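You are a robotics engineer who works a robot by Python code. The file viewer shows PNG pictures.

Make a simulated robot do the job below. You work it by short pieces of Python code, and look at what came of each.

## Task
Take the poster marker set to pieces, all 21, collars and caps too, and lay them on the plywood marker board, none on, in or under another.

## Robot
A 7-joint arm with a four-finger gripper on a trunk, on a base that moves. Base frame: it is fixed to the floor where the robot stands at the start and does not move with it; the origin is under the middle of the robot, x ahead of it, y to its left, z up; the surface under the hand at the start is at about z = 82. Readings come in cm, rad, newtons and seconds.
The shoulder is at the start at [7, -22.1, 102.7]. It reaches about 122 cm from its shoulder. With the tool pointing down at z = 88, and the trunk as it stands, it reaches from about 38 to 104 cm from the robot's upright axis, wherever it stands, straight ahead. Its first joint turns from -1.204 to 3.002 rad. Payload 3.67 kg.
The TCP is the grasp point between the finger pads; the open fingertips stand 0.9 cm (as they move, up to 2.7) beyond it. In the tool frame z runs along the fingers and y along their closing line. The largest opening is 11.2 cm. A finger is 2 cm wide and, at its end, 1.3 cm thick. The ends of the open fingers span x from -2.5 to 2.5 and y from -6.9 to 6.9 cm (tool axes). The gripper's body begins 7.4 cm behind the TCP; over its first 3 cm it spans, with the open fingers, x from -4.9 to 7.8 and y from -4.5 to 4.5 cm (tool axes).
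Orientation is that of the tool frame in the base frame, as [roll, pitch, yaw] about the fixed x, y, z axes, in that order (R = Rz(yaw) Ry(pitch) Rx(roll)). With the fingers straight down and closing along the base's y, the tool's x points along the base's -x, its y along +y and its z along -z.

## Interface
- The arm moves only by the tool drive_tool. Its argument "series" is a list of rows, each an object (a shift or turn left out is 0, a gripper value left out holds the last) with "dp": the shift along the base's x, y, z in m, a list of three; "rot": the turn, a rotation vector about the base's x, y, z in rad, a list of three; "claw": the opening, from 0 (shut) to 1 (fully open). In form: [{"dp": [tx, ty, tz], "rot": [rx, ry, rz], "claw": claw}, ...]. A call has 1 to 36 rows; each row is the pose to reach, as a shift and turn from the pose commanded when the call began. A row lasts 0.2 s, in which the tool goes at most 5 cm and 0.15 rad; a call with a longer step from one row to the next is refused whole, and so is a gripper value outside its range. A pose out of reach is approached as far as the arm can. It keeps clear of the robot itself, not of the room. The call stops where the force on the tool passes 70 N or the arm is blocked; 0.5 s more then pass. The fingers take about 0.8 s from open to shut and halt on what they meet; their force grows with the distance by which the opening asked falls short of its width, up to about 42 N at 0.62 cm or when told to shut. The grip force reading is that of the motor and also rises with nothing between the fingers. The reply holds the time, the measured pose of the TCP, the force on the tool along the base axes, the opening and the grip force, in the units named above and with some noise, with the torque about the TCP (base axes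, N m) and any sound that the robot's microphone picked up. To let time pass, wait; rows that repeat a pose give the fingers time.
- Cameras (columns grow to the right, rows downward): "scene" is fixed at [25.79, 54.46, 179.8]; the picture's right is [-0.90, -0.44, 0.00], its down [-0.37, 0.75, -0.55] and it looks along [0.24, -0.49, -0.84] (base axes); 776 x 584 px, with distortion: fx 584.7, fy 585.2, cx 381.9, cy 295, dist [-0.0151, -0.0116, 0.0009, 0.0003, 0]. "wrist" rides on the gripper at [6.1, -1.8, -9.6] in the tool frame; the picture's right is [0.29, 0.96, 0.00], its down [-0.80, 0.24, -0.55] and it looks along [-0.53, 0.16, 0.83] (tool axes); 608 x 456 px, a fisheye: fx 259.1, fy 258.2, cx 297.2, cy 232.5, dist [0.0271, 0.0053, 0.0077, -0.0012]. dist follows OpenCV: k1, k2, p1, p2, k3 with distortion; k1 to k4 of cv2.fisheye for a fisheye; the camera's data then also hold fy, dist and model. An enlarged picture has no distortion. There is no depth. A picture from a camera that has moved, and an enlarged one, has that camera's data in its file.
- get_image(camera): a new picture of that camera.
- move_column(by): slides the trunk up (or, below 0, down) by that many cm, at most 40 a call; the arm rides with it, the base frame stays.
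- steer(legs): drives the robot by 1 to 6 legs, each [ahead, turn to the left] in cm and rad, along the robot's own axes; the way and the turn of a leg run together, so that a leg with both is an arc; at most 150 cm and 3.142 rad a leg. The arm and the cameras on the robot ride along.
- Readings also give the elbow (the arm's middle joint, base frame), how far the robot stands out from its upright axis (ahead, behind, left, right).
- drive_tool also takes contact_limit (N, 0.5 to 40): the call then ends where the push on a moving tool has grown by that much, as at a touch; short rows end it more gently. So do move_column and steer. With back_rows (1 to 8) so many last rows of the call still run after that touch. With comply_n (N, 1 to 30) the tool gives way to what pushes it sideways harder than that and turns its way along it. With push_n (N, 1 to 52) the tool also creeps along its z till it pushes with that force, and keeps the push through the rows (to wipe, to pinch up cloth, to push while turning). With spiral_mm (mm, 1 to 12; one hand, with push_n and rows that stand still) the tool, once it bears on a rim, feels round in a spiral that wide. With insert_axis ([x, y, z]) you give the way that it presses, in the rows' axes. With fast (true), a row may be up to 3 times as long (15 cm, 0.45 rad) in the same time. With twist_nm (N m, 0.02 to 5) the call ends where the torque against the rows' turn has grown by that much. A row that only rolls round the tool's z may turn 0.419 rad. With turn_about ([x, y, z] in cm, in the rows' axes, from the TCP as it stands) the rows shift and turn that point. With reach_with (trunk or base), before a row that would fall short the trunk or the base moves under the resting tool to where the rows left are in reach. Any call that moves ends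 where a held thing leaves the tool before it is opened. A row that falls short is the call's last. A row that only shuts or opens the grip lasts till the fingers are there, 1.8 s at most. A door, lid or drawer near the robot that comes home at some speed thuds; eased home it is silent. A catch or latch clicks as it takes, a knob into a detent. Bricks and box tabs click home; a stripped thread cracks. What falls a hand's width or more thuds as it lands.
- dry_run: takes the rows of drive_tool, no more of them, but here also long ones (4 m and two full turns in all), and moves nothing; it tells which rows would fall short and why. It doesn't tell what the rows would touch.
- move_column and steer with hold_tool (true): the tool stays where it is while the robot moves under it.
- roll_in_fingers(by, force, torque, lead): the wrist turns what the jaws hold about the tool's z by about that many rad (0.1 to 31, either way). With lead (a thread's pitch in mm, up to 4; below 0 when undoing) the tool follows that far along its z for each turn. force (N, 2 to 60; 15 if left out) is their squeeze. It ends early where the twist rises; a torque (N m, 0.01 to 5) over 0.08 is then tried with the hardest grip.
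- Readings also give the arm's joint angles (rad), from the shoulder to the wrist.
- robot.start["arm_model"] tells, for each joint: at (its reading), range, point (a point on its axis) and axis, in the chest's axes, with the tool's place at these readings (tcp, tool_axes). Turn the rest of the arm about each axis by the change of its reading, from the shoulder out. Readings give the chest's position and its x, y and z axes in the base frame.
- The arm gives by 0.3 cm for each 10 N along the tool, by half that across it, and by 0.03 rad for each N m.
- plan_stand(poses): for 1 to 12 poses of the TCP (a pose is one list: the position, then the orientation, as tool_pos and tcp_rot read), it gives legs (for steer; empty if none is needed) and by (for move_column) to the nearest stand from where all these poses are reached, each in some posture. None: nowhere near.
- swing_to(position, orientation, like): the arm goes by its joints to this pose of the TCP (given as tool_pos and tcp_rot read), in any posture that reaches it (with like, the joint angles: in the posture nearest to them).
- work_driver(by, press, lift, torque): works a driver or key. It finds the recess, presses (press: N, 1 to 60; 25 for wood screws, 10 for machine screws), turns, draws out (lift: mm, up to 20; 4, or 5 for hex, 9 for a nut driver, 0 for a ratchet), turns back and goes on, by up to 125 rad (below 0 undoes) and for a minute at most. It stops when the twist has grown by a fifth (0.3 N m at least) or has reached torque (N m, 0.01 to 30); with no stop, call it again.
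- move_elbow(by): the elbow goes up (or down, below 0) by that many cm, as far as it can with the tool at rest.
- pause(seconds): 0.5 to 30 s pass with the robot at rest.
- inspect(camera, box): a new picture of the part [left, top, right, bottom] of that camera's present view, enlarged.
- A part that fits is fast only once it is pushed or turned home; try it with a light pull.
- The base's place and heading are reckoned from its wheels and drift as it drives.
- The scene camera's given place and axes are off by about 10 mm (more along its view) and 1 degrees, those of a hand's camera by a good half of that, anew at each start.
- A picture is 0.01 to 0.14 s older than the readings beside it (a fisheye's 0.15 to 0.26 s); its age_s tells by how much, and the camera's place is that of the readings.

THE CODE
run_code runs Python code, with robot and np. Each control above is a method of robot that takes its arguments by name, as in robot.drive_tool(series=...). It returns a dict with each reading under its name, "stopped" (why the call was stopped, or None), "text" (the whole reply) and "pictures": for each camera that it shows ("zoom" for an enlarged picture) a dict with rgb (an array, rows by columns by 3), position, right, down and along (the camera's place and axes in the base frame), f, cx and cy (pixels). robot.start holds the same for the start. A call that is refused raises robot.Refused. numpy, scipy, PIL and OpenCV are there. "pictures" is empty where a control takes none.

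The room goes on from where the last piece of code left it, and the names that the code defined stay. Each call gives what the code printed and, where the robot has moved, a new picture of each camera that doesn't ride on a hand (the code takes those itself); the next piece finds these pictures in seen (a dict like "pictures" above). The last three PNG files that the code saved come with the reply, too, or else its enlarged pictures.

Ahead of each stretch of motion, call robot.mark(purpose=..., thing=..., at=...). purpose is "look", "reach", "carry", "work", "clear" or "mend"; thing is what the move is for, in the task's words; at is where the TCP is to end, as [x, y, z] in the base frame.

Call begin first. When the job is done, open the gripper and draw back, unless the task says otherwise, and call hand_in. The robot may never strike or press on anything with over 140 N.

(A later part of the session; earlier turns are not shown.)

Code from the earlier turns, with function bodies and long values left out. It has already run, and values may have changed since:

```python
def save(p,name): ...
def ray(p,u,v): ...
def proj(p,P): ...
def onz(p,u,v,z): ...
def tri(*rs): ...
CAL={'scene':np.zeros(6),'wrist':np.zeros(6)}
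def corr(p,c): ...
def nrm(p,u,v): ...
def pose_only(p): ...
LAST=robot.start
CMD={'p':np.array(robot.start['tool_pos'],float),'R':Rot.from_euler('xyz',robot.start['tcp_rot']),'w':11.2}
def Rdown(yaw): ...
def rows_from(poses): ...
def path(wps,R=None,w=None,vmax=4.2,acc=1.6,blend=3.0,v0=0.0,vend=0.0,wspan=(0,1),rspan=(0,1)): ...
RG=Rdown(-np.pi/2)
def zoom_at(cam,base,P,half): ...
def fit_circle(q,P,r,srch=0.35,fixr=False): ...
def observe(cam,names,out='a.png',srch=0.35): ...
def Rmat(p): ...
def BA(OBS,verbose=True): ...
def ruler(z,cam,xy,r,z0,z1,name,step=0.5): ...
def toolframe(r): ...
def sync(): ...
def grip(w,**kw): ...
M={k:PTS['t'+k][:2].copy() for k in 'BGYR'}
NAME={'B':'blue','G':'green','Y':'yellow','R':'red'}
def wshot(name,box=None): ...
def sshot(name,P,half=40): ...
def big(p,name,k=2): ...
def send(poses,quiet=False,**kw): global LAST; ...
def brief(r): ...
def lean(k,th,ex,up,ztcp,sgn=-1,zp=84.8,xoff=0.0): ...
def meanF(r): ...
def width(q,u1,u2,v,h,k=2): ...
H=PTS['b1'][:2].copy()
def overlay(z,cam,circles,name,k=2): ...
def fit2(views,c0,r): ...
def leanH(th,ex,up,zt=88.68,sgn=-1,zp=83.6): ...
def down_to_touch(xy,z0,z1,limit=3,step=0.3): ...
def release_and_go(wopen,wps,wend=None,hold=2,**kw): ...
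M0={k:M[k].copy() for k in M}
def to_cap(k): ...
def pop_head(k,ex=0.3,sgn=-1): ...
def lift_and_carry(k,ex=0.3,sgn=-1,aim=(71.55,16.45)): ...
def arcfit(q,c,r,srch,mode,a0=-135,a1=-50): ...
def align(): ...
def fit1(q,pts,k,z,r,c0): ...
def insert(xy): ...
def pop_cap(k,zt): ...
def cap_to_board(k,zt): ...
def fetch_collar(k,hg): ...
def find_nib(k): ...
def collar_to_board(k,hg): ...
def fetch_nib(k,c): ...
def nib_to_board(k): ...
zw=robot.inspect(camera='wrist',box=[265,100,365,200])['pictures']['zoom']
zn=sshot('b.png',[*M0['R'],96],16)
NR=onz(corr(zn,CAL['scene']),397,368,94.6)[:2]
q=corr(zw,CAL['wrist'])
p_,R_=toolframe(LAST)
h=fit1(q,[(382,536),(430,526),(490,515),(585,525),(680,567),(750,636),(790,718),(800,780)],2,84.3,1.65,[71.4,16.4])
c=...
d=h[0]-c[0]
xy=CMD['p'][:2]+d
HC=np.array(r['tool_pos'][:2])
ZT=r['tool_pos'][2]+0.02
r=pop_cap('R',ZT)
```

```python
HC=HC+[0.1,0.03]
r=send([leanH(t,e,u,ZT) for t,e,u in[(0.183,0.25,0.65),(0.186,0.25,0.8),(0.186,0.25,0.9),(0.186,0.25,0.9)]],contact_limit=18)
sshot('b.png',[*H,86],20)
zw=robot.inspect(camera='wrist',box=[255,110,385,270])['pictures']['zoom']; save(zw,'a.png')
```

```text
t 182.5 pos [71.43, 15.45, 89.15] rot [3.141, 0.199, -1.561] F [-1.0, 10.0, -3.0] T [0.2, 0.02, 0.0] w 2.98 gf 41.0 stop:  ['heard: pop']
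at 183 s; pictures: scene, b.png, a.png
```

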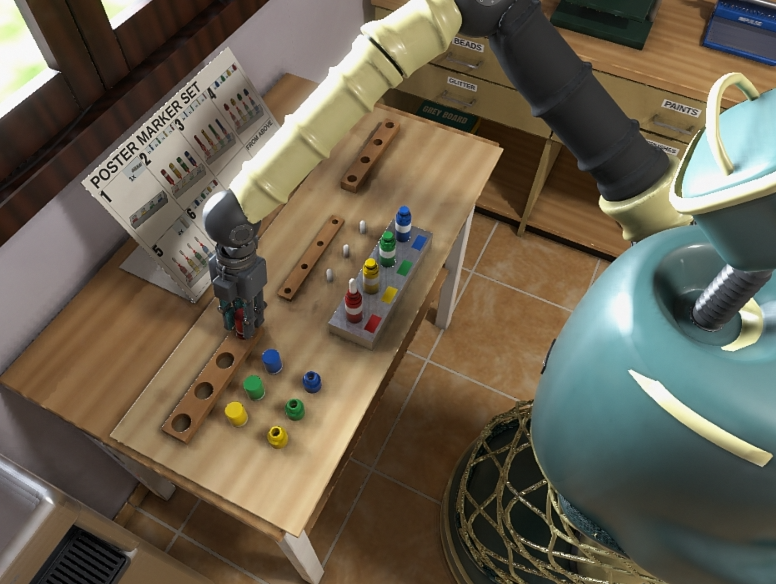

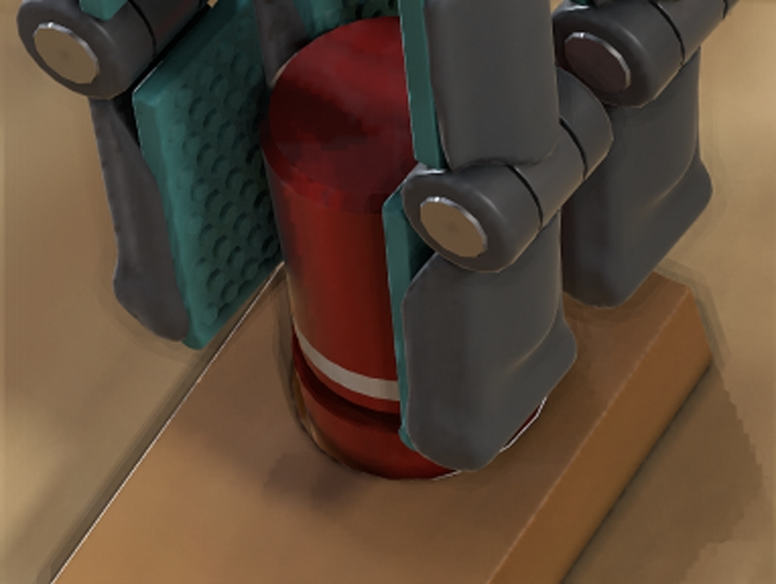

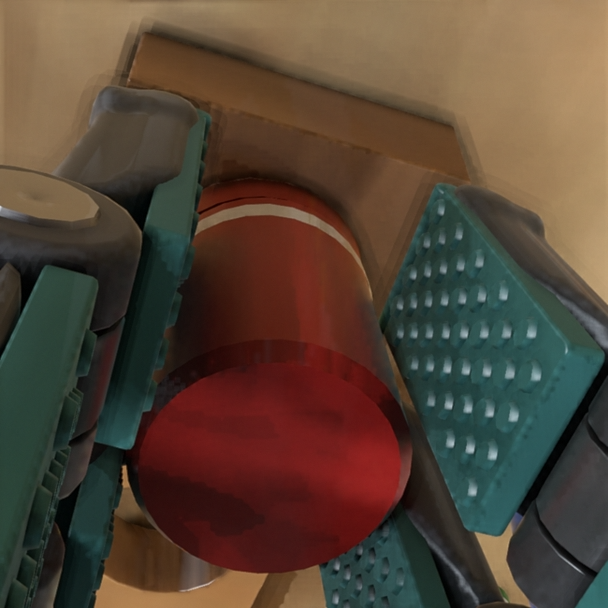

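```python
print(CMD['p'],LAST['tool_pos'])
CMD['p']=CMD['p']+[0,0,-0.33]
r=cap_to_board('R',ZT+0.03)
assert r['stopped'] and 86.1<r['tool_pos'][2]<86.8
print(CMD['p'],r['tool_pos'])
```

```text
[71.34 14.88 89.75] [71.43, 15.45, 89.15]
t 186.2 pos [63.49, 36.03, 87.1] rot [3.136, 0.002, -1.565] F [0.2, 0.2, -0.4] T [0.02, 0.0, 0.03] w 2.98 gf 40.9 stop:  []
t 187.4 pos [63.54, 36.26, 86.65] rot [3.138, 0.002, -1.565] F [0.2, 0.1, 1.4] T [0.02, 0.01, 0.01] w 2.98 gf 41.0 stop: stopped in row 4: the force on the tool changed by as much as was asked; th []
[63.5  36.   86.65] [63.54, 36.26, 86.65]
at 187 s; pictures: scene
```

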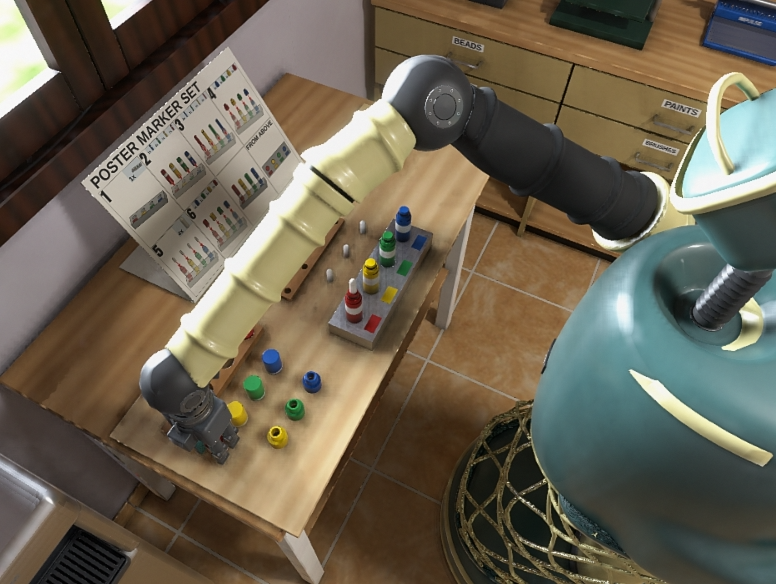

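```python
HG=np.array([71.38,16.27])
r=fetch_collar('R',HG)
wshot('a.png',[245,90,385,260])
assert 1.7<r['gripper_width']<2.0
r=collar_to_board('R',HG)
```

```text
t 190.5 pos [71.31, 16.17, 87.76] rot [3.139, 0.005, -1.565] F [0.9, 0.3, -0.6] T [0.06, -0.02, 0.0] w 3.25 gf 0.1 stop:  []
t 191.3 pos [71.31, 16.22, 87.75] rot [3.139, 0.005, -1.565] F [-0.6, 0.6, 0.2] T [0.01, 0.0, 0.02] w 1.88 gf 28.3 stop:  ['mean force: [-0.15, 0.41, 0.25]']
t 194.2 pos [55.41, 36.17, 88.38] rot [3.139, 0.006, -1.566] F [-0.6, 0.5, -0.5] T [0.0, -0.03, 0.01] w 1.88 gf 28.3 stop:  []
t 195.5 pos [55.47, 36.04, 87.64] rot [3.14, 0.005, -1.566] F [-0.8, 0.2, 1.2] T [-0.01, 0.0, -0.01] w 1.88 gf 27.4 stop: stopped in row 4: the force on the tool changed by as much as was asked; th []
at 196 s; pictures: scene, a.png
```

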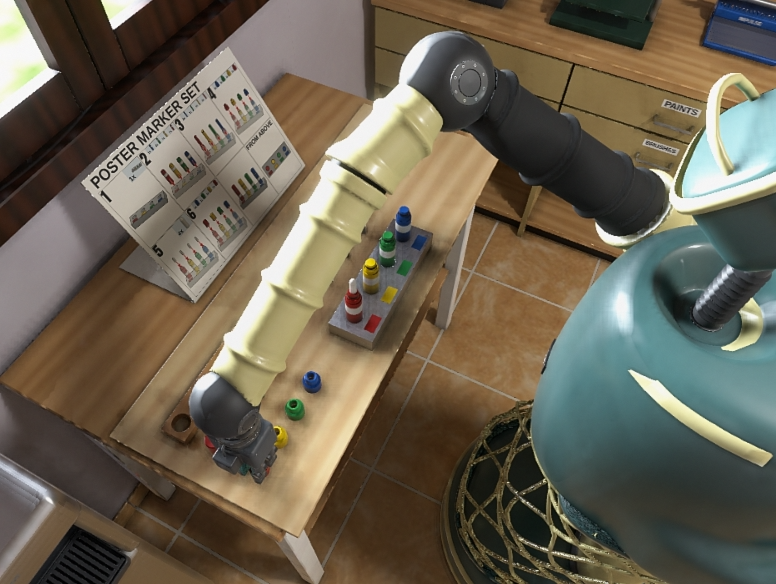

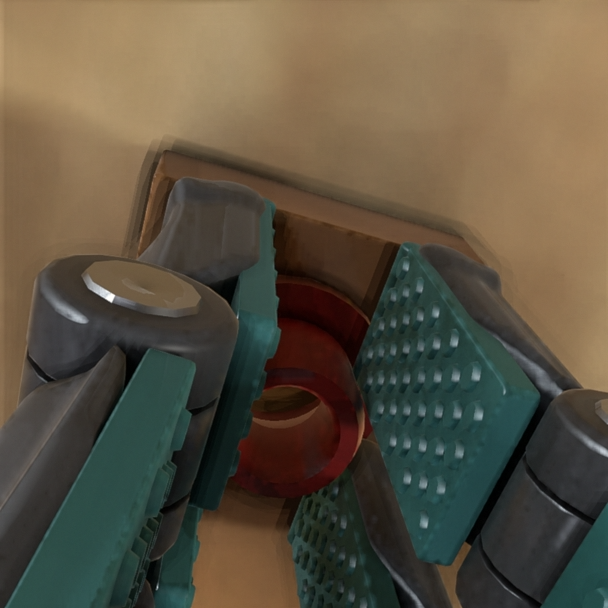

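```python
OFF=np.array([0.06,-0.05])
r=fetch_nib('R',NR+[0.02,0])
sshot('b.png',[*NR,97],26)
z=sshot('a.png',[*M0['B'],93.5],18); ruler(z,'scene',M0['B']+[-0.05,0.05],1.2,91,95,'a.png',step=0.25)
```

```text
t 199.7 pos [54.58, 3.9, 98.27] rot [3.14, 0.001, -1.565] F [-0.3, 0.6, -0.3] T [0.0, -0.02, 0.01] w 3.0 gf 0.0 stop:  []
t 201.2 pos [54.6, 3.89, 98.22] rot [3.14, 0.001, -1.565] F [0.4, 0.5, 1.3] T [0.01, -0.02, 0.01] w 1.19 gf 16.2 stop:  ['mean force: [-0.13, 0.0, 0.11]']
at 201 s; pictures: scene, b.png, a.png
```

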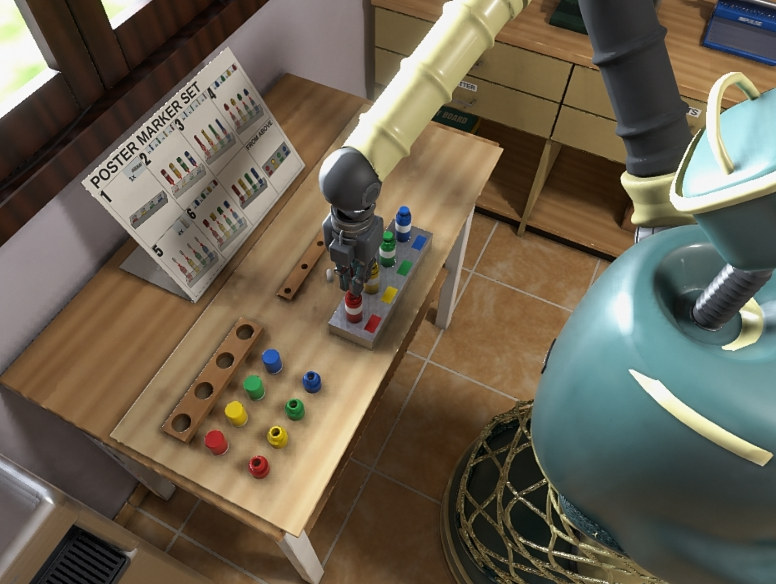

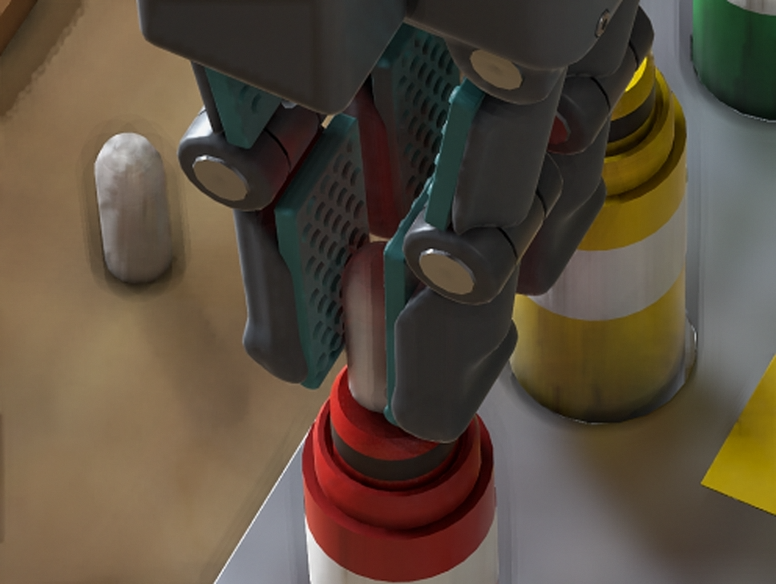

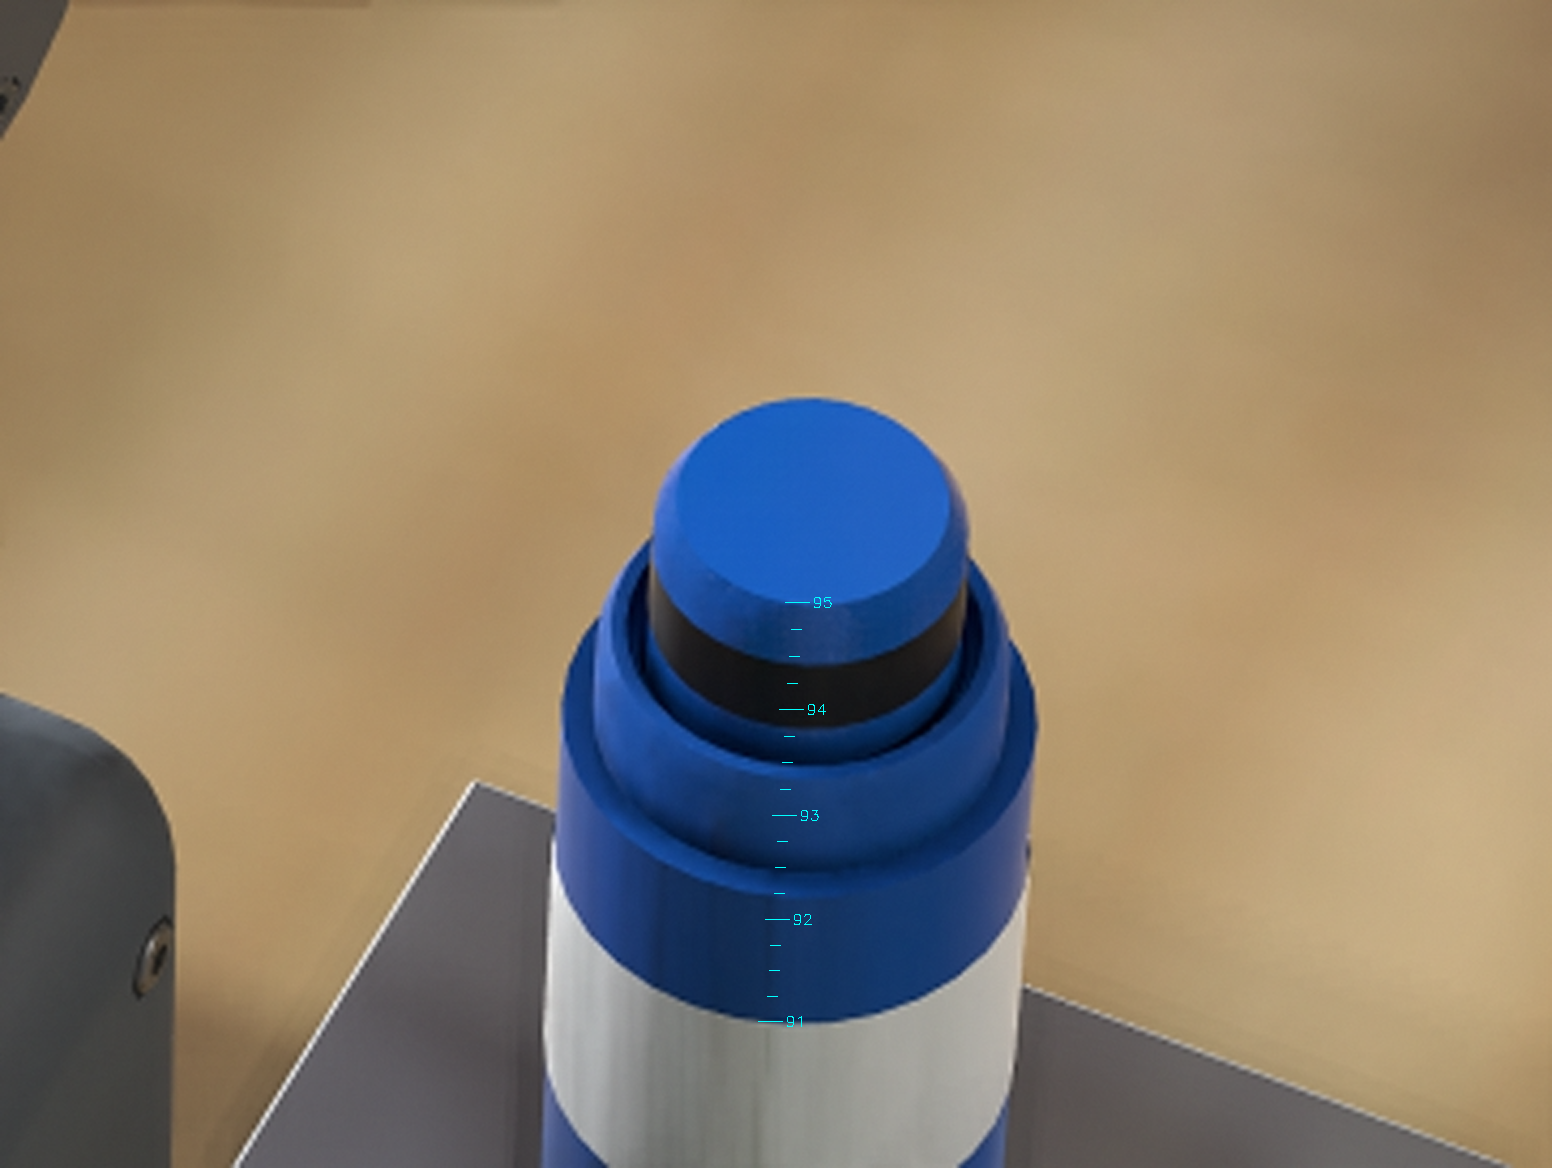

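```python
r=nib_to_board('R')
CORE={}
for k in 'BGY':
    z=sshot('c.png',[*M0[k],94],14); f=fit_circle(corr(z,CAL['scene']),[*M0[k],94.62],0.83,0.14)
    print(k,f); CORE[k]=f[0][:2] if f is not None and f[2]>0.6 else M0[k]
```

```text
t 203.5 pos [63.71, 3.96, 87.09] rot [3.139, 0.001, -1.565] F [0.1, 0.4, -0.4] T [0.02, -0.01, 0.02] w 1.19 gf 16.9 stop:  []
t 204.8 pos [63.67, 3.94, 86.42] rot [3.14, 0.003, -1.565] F [0.0, 0.7, 0.9] T [0.02, 0.01, -0.01] w 1.19 gf 16.7 stop: stopped in row 4: the force on the tool changed by as much as was asked; th []
t 206.0 pos [63.62, 3.83, 86.37] rot [3.139, 0.003, -1.565] F [0.1, 0.0, 0.0] T [0.02, -0.05, 0.02] w 3.04 gf 0.0 stop:  ['mean force: [-0.08, -0.1, 0.3]']
B (array([ 54.43, -15.68,  94.62]), np.float64(0.8461602327708947), np.float64(0.9555555555555556))
G (array([54.45, -8.68, 94.62]), np.float64(0.8477138568088315), np.float64(0.9111111111111111))
Y (array([54.46, -1.66, 94.62]), np.float64(0.840311874508225), np.float64(0.9666666666666667))
at 206 s; pictures: scene, c.png
```

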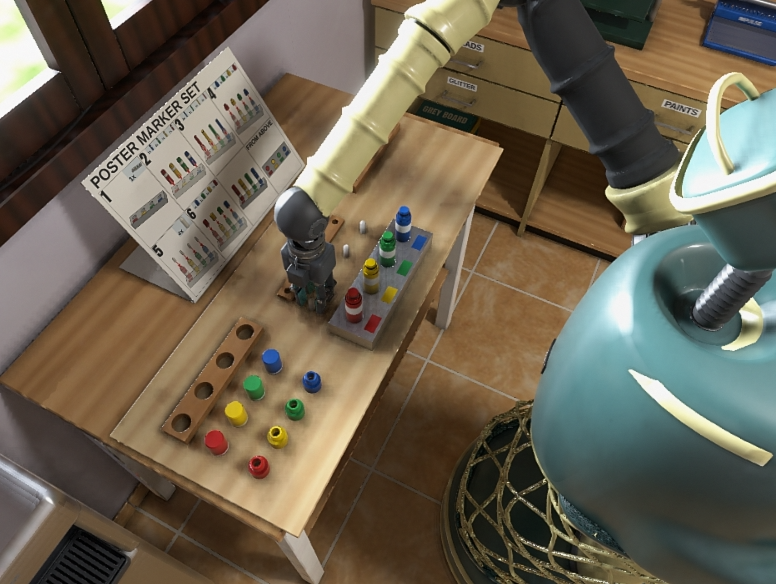

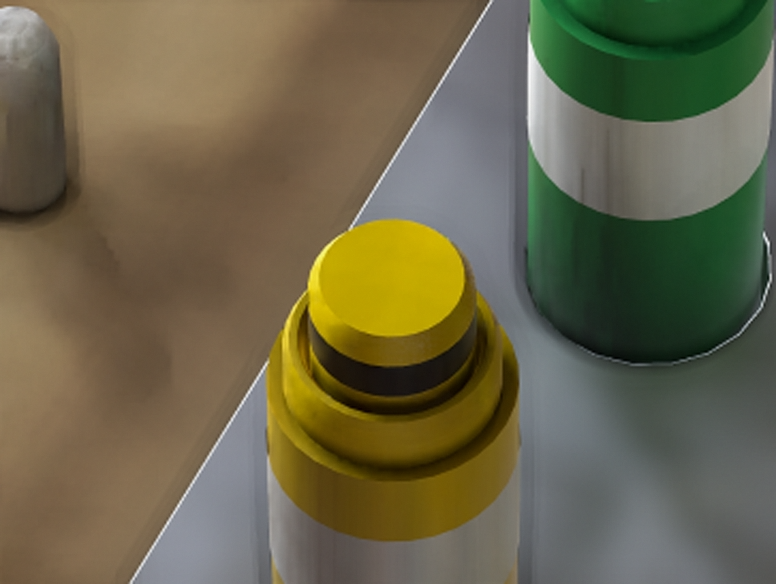

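```python
OFF=np.array([-0.03,-0.15])
g=CORE['B']+OFF
robot.mark(purpose='reach',thing='blue ink core',at=[*g,96.25])
r=send(path([(*CMD['p'][:2],100.2),(*g,100.2),(*g,96.25)],R=RG,w=3.2,blend=[3.5,2.2],acc=1.4))
zw=robot.inspect(camera='wrist',box=[255,110,385,270])['pictures']['zoom']; save(zw,'c.png')
dz=96.28-r['tool_pos'][2]; dz=dz*0.7 if abs(dz)>0.08 else 0
p1=CMD['p']+[0,0,dz]
r=send([(p1,RG,w) for w in (2.5,1.9,1.25,1.25)])
zw=robot.inspect(camera='wrist',box=[255,110,385,270])['pictures']['zoom']; save(zw,'a.png')
sshot('b.png',[*g,95],20)
```

```text
t 209.0 pos [54.6, -15.59, 96.12] rot [3.139, 0.003, -1.565] F [-0.5, 0.4, -0.2] T [-0.05, 0.02, -0.03] w 3.23 gf 0.1 stop:  []
t 210.2 pos [54.53, -15.76, 96.2] rot [3.138, 0.003, -1.565] F [-0.4, -0.1, 1.4] T [-0.05, 0.02, 0.05] w 1.78 gf 24.2 stop:  ['mean force: [-0.22, 0.18, 0.21]']
at 210 s; pictures: scene, c.png, a.png, b.png
```

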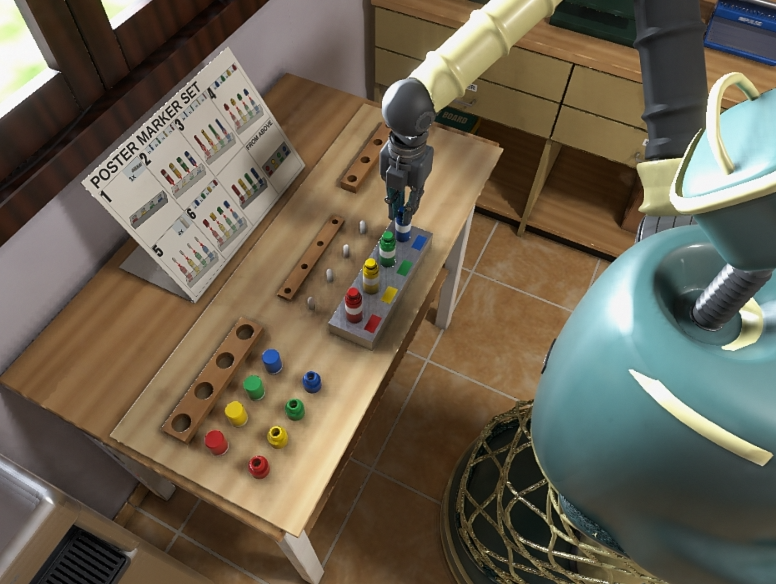

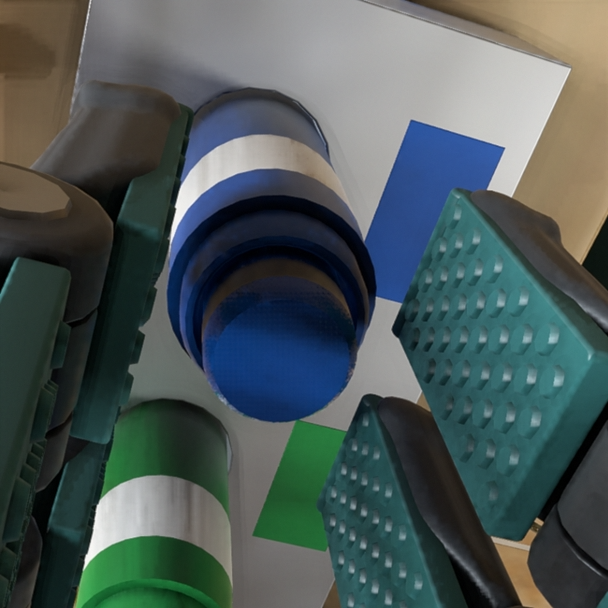

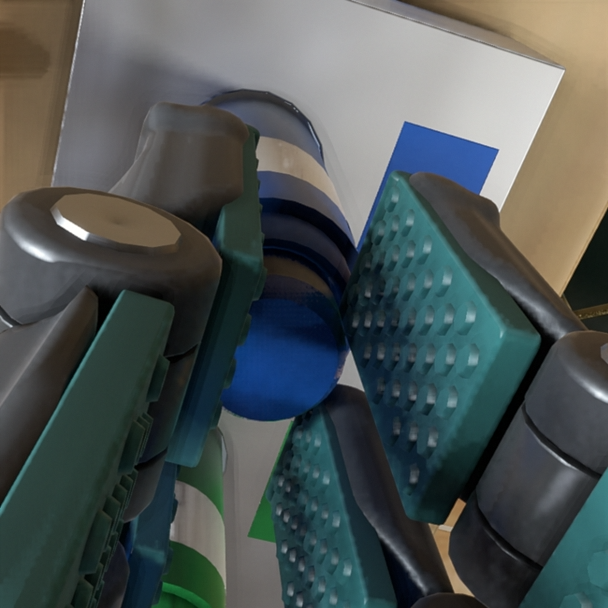

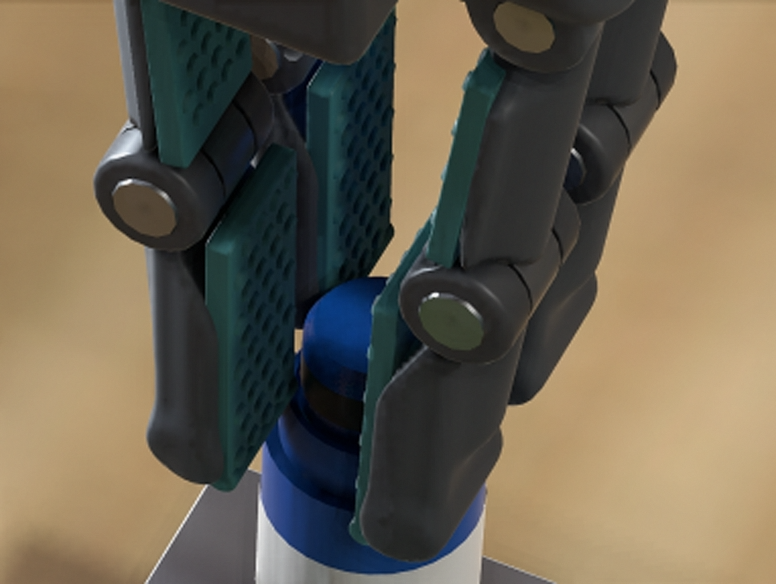

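```python
CORP={k:np.array([63.5,y]) for k,y in zip('BGYR',(-45.5,-39,-32.5,-26))}
BARP={k:np.array([54.0,y]) for k,y in zip('BGYR',(-45.5,-39,-32.5,-26))}
robot.mark(purpose='carry',thing='blue ink core',at=[*CORP['B'],95.2])
r=send(path([(*CMD['p'][:2],108.0)],R=RG,vmax=2.0,acc=0.8))
z=sshot('b.png',[*M0['B'],98],42); ruler(z,'scene',M0['B'],0.97,92,107,'b.png')
zw=robot.inspect(camera='wrist',box=[255,110,385,270])['pictures']['zoom']; save(zw,'a.png')
```

```text
t 212.3 pos [54.33, -15.84, 107.94] rot [3.138, 0.003, -1.565] F [0.3, 0.3, 0.7] T [-0.01, 0.01, 0.0] w 1.78 gf 24.1 stop:  []
at 212 s; pictures: scene, b.png, a.png
```

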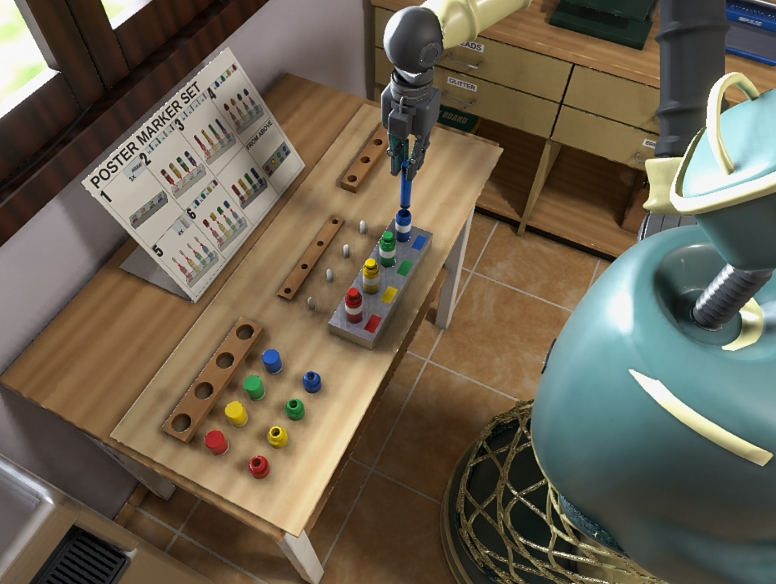

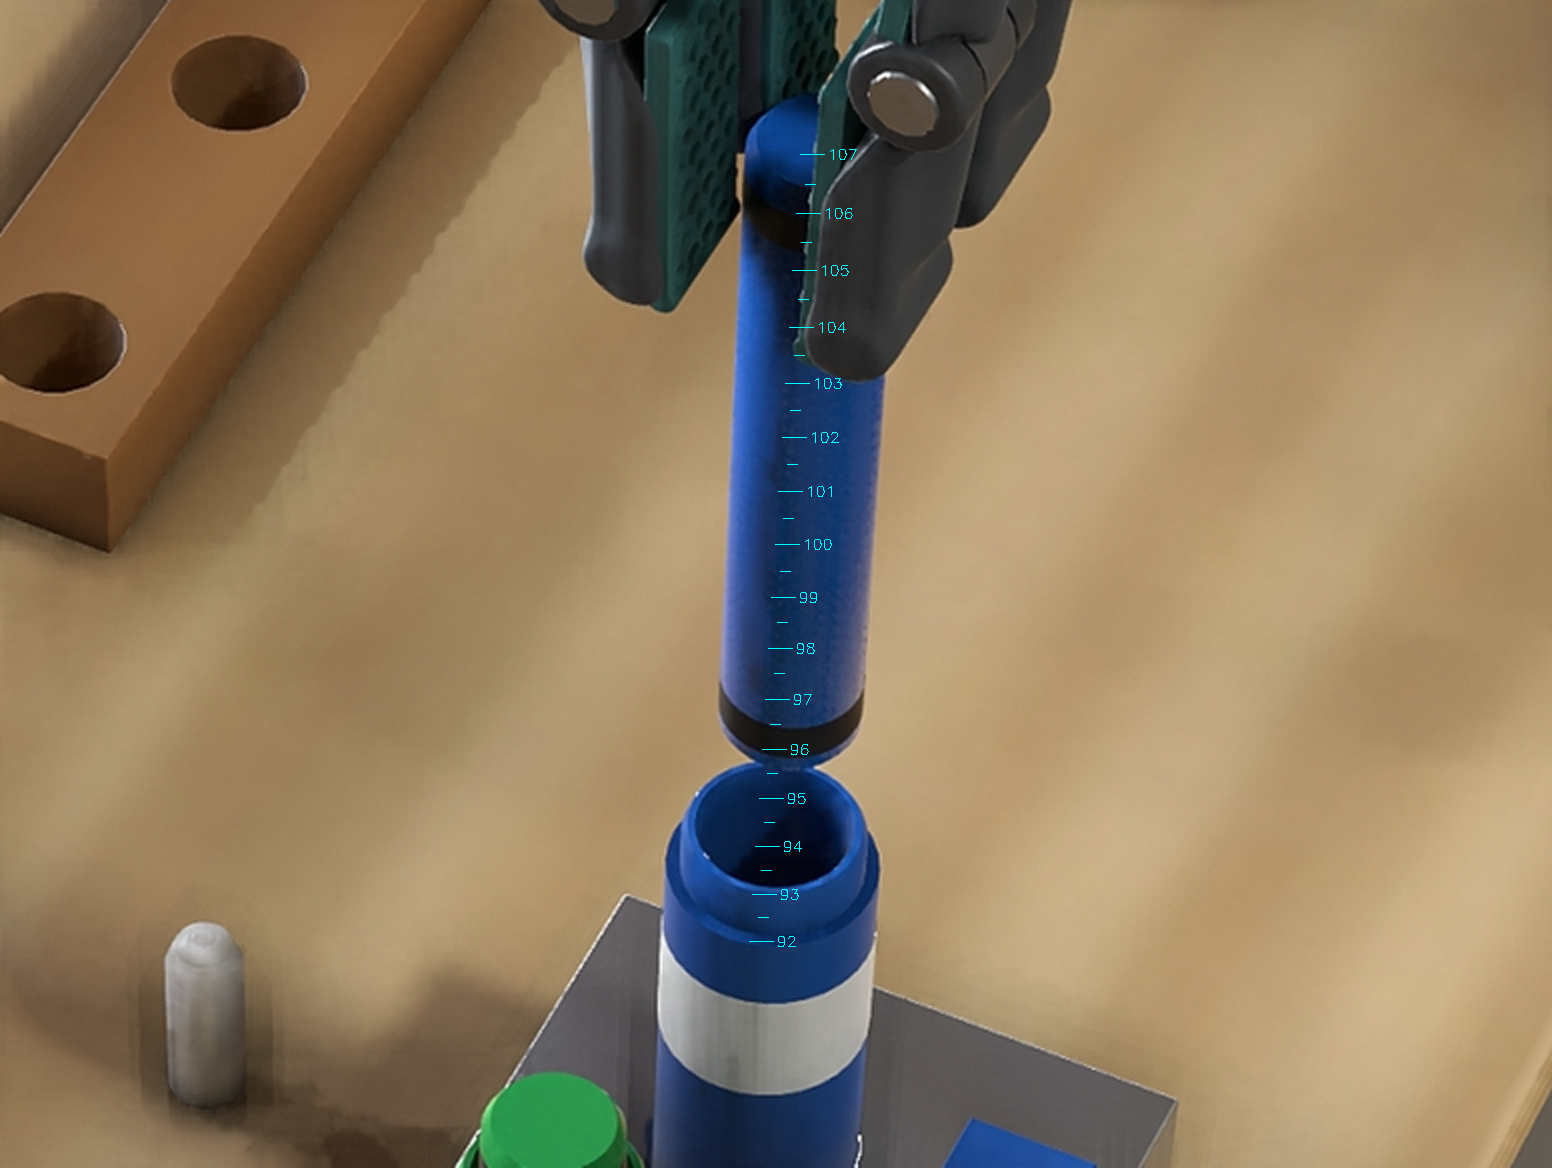

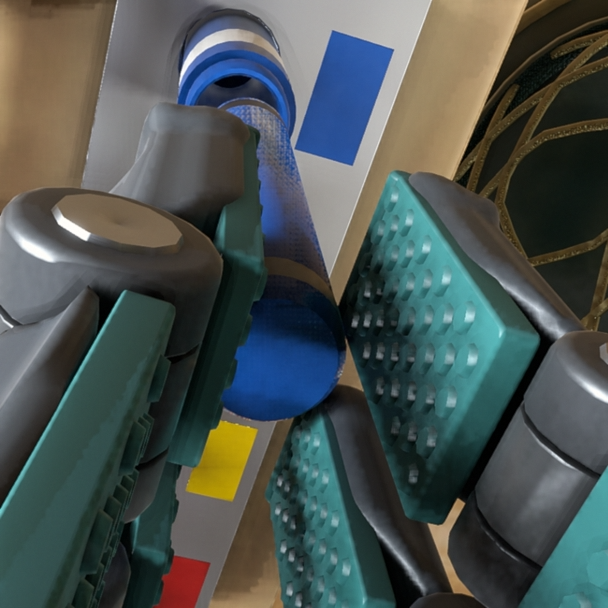

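```python
p=CORP['B']
r=send(path([(*p,105.0),(*p,96.0)],R=RG,blend=[6.0],acc=1.1,vmax=3.6))
r=down_to_touch(p,96.0,94.5,limit=2,step=0.25)
z=sshot('b.png',[*p,89],36); ruler(z,'scene',np.array(r['tool_pos'][:2]),0.97,82,94,'b.png')
zw=robot.inspect(camera='wrist',box=[255,110,385,270])['pictures']['zoom']; save(zw,'a.png')
```

```text
t 216.2 pos [63.5, -45.43, 95.9] rot [3.138, 0.005, -1.565] F [0.4, 0.2, 0.7] T [0.01, 0.02, -0.03] w 1.78 gf 24.2 stop:  []
t 217.7 pos [63.54, -45.27, 95.33] rot [3.138, 0.003, -1.565] F [0.2, -0.1, -0.5] T [0.01, -0.02, 0.0] w 1.78 gf 24.3 stop: stopped in row 5: the force on the tool changed by as much as was asked; th []
at 218 s; pictures: scene, b.png, a.png
```

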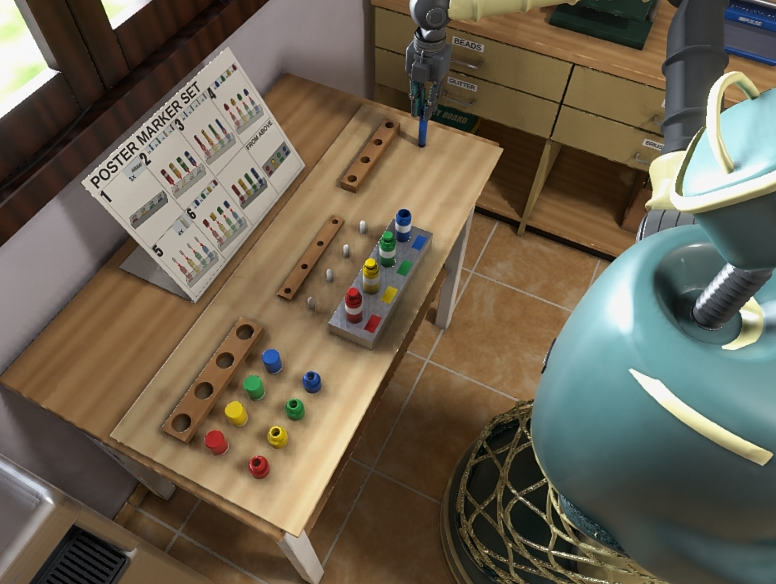

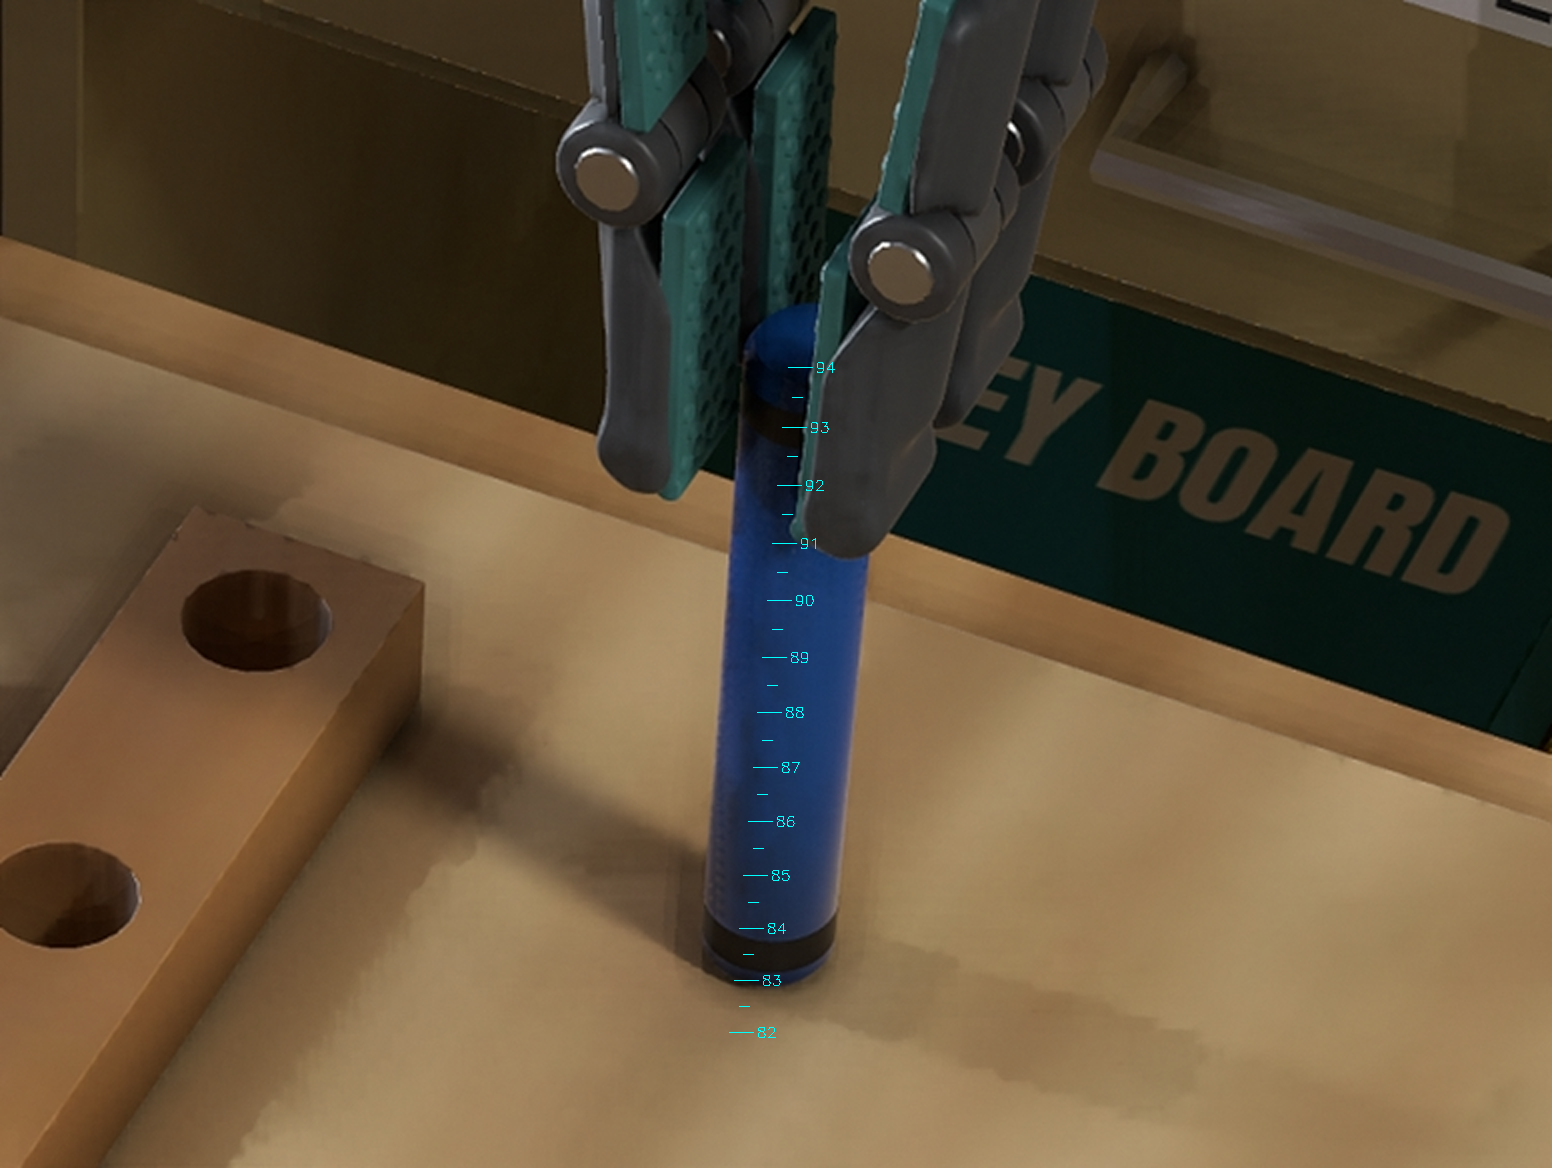

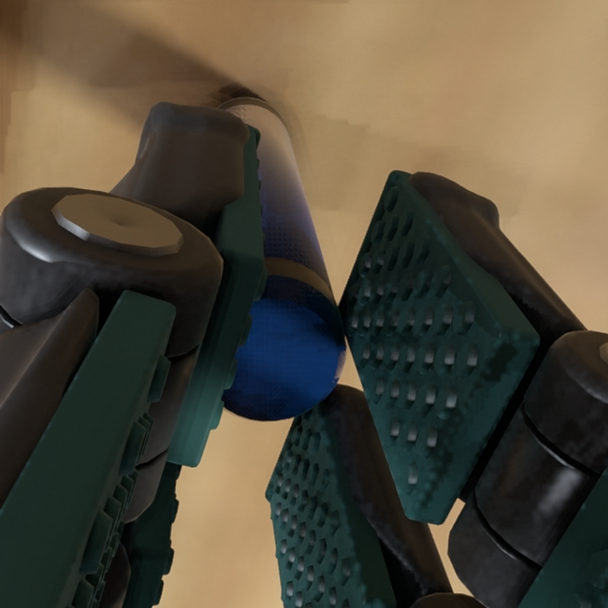

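```python
def let_go(thing,ws):
    robot.mark(purpose='clear',thing=thing,at=[*CMD['p'][:2],CMD['p'][2]+4])
    return send([(CMD['p'],RG,w) for w in ws],quiet=True)
def fetch_core(k):
    g=CORE[k]+OFF
    robot.mark(purpose='reach',thing=NAME[k]+' ink core',at=[*g,96.25])
    r=send(path([(*CMD['p'][:2],100.4),(*g,100.4),(*g,96.25)],R=RG,w=3.2,blend=[2.6,2.4],acc=1.4))
    dz=96.25-r['tool_pos'][2]; dz=dz*0.7 if abs(dz)>0.08 else 0
    p1=CMD['p']+[0,0,dz]
    return send([(p1,RG,w) for w in (2.5,1.9,1.25,1.25)])
let_go('blue ink core',(1.9,2.4,3.2))
r=fetch_core('G')
sshot('b.png',[*CORP['B'],88],36)
zw=robot.inspect(camera='wrist',box=[255,110,385,270])['pictures']['zoom']; save(zw,'a.png')
```

```text
t 221.9 pos [54.33, -8.61, 96.32] rot [3.138, 0.002, -1.565] F [0.4, 0.2, 0.4] T [0.04, 0.0, 0.0] w 3.18 gf 0.2 stop:  []
t 223.3 pos [54.37, -8.64, 96.34] rot [3.138, 0.002, -1.565] F [0.5, 0.4, -0.2] T [0.03, -0.01, 0.0] w 1.79 gf 26.3 stop:  ['mean force: [0.3, -0.01, 0.29]']
at 223 s; pictures: scene, b.png, a.png
```

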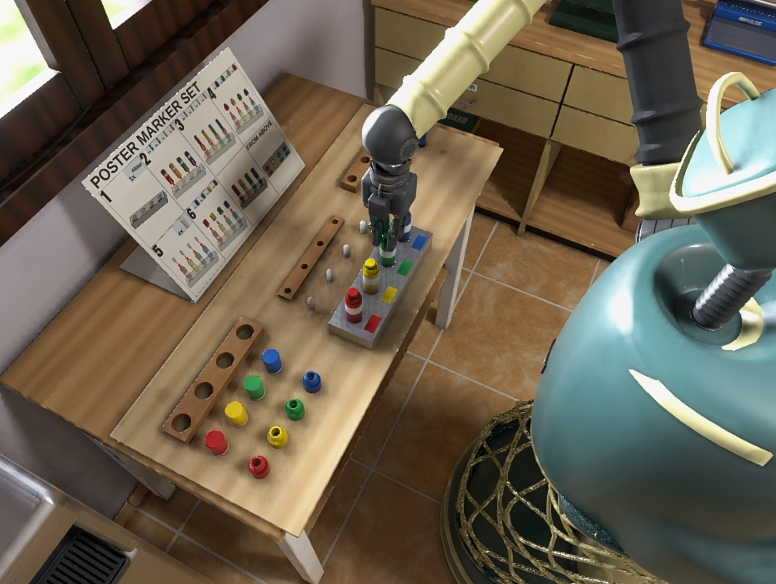

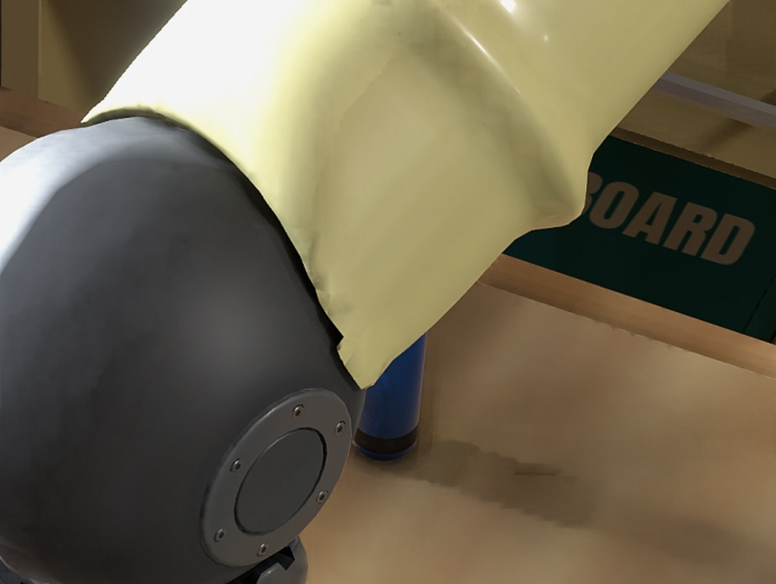

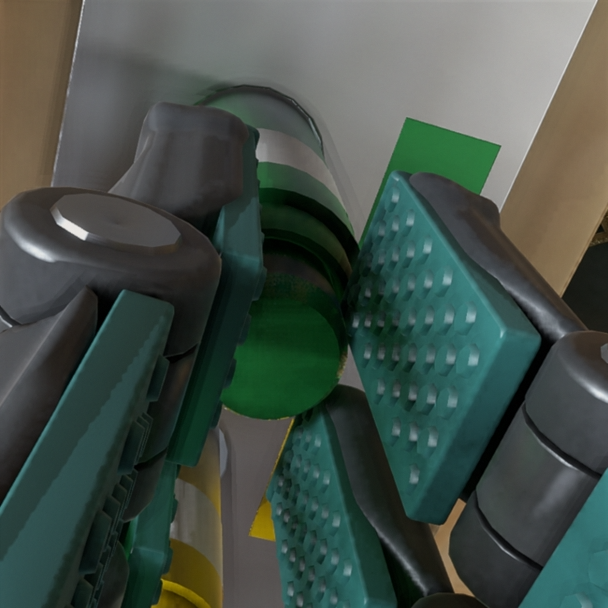

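```python
def core_to_board(k):
    p=CORP[k]; xy=CMD['p'][:2].copy()
    robot.mark(purpose='carry',thing=NAME[k]+' ink core',at=[*p,95.3])
    ps=[((*xy,h),RG,None) for h in (96.7,97.8,99.5,101.5,103.5,105.3,106.7,107.6)]
    keep=dict(CMD); CMD['p']=np.array(ps[-1][0])
    m=xy+(p-xy)*np.clip((xy[1]+21)/(xy[1]-p[1]),0.2,0.8)
    ps+=path([(*xy,108.6),(*m,108.4),(*p,105.5),(*p,96.0)],R=RG,blend=[1.0,3,5.0],acc=1.1,vmax=3.6,v0=0.5)
    CMD.update(keep)
    send(ps)
    return down_to_touch(p,96.0,94.5,limit=2,step=0.25)
r=core_to_board('G')
z=sshot('c.png',[*M0['R'],94],14); f=fit_circle(corr(z,CAL['scene']),[*M0['R'],94.62],0.83,0.2); print(f); CORE['R']=f[0][:2]
z=sshot('b.png',[*CORP['G'],89],36); ruler(z,'scene',np.array(r['tool_pos'][:2]),0.97,82,94,'b.png')
```

```text
t 228.3 pos [63.43, -38.85, 95.91] rot [3.138, 0.002, -1.565] F [-0.2, -0.9, 0.3] T [0.0, 0.0, 0.03] w 1.79 gf 26.6 stop:  []
t 229.7 pos [63.4, -38.96, 95.23] rot [3.14, 0.002, -1.565] F [-1.1, -0.2, 1.5] T [0.0, -0.01, -0.01] w 1.79 gf 27.1 stop: stopped in row 5: the force on the tool changed by as much as was asked; th []
(array([54.34,  5.34, 94.62]), np.float64(0.8483660376700203), np.float64(0.9333333333333333))
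at 230 s; pictures: scene, c.png, b.png
```

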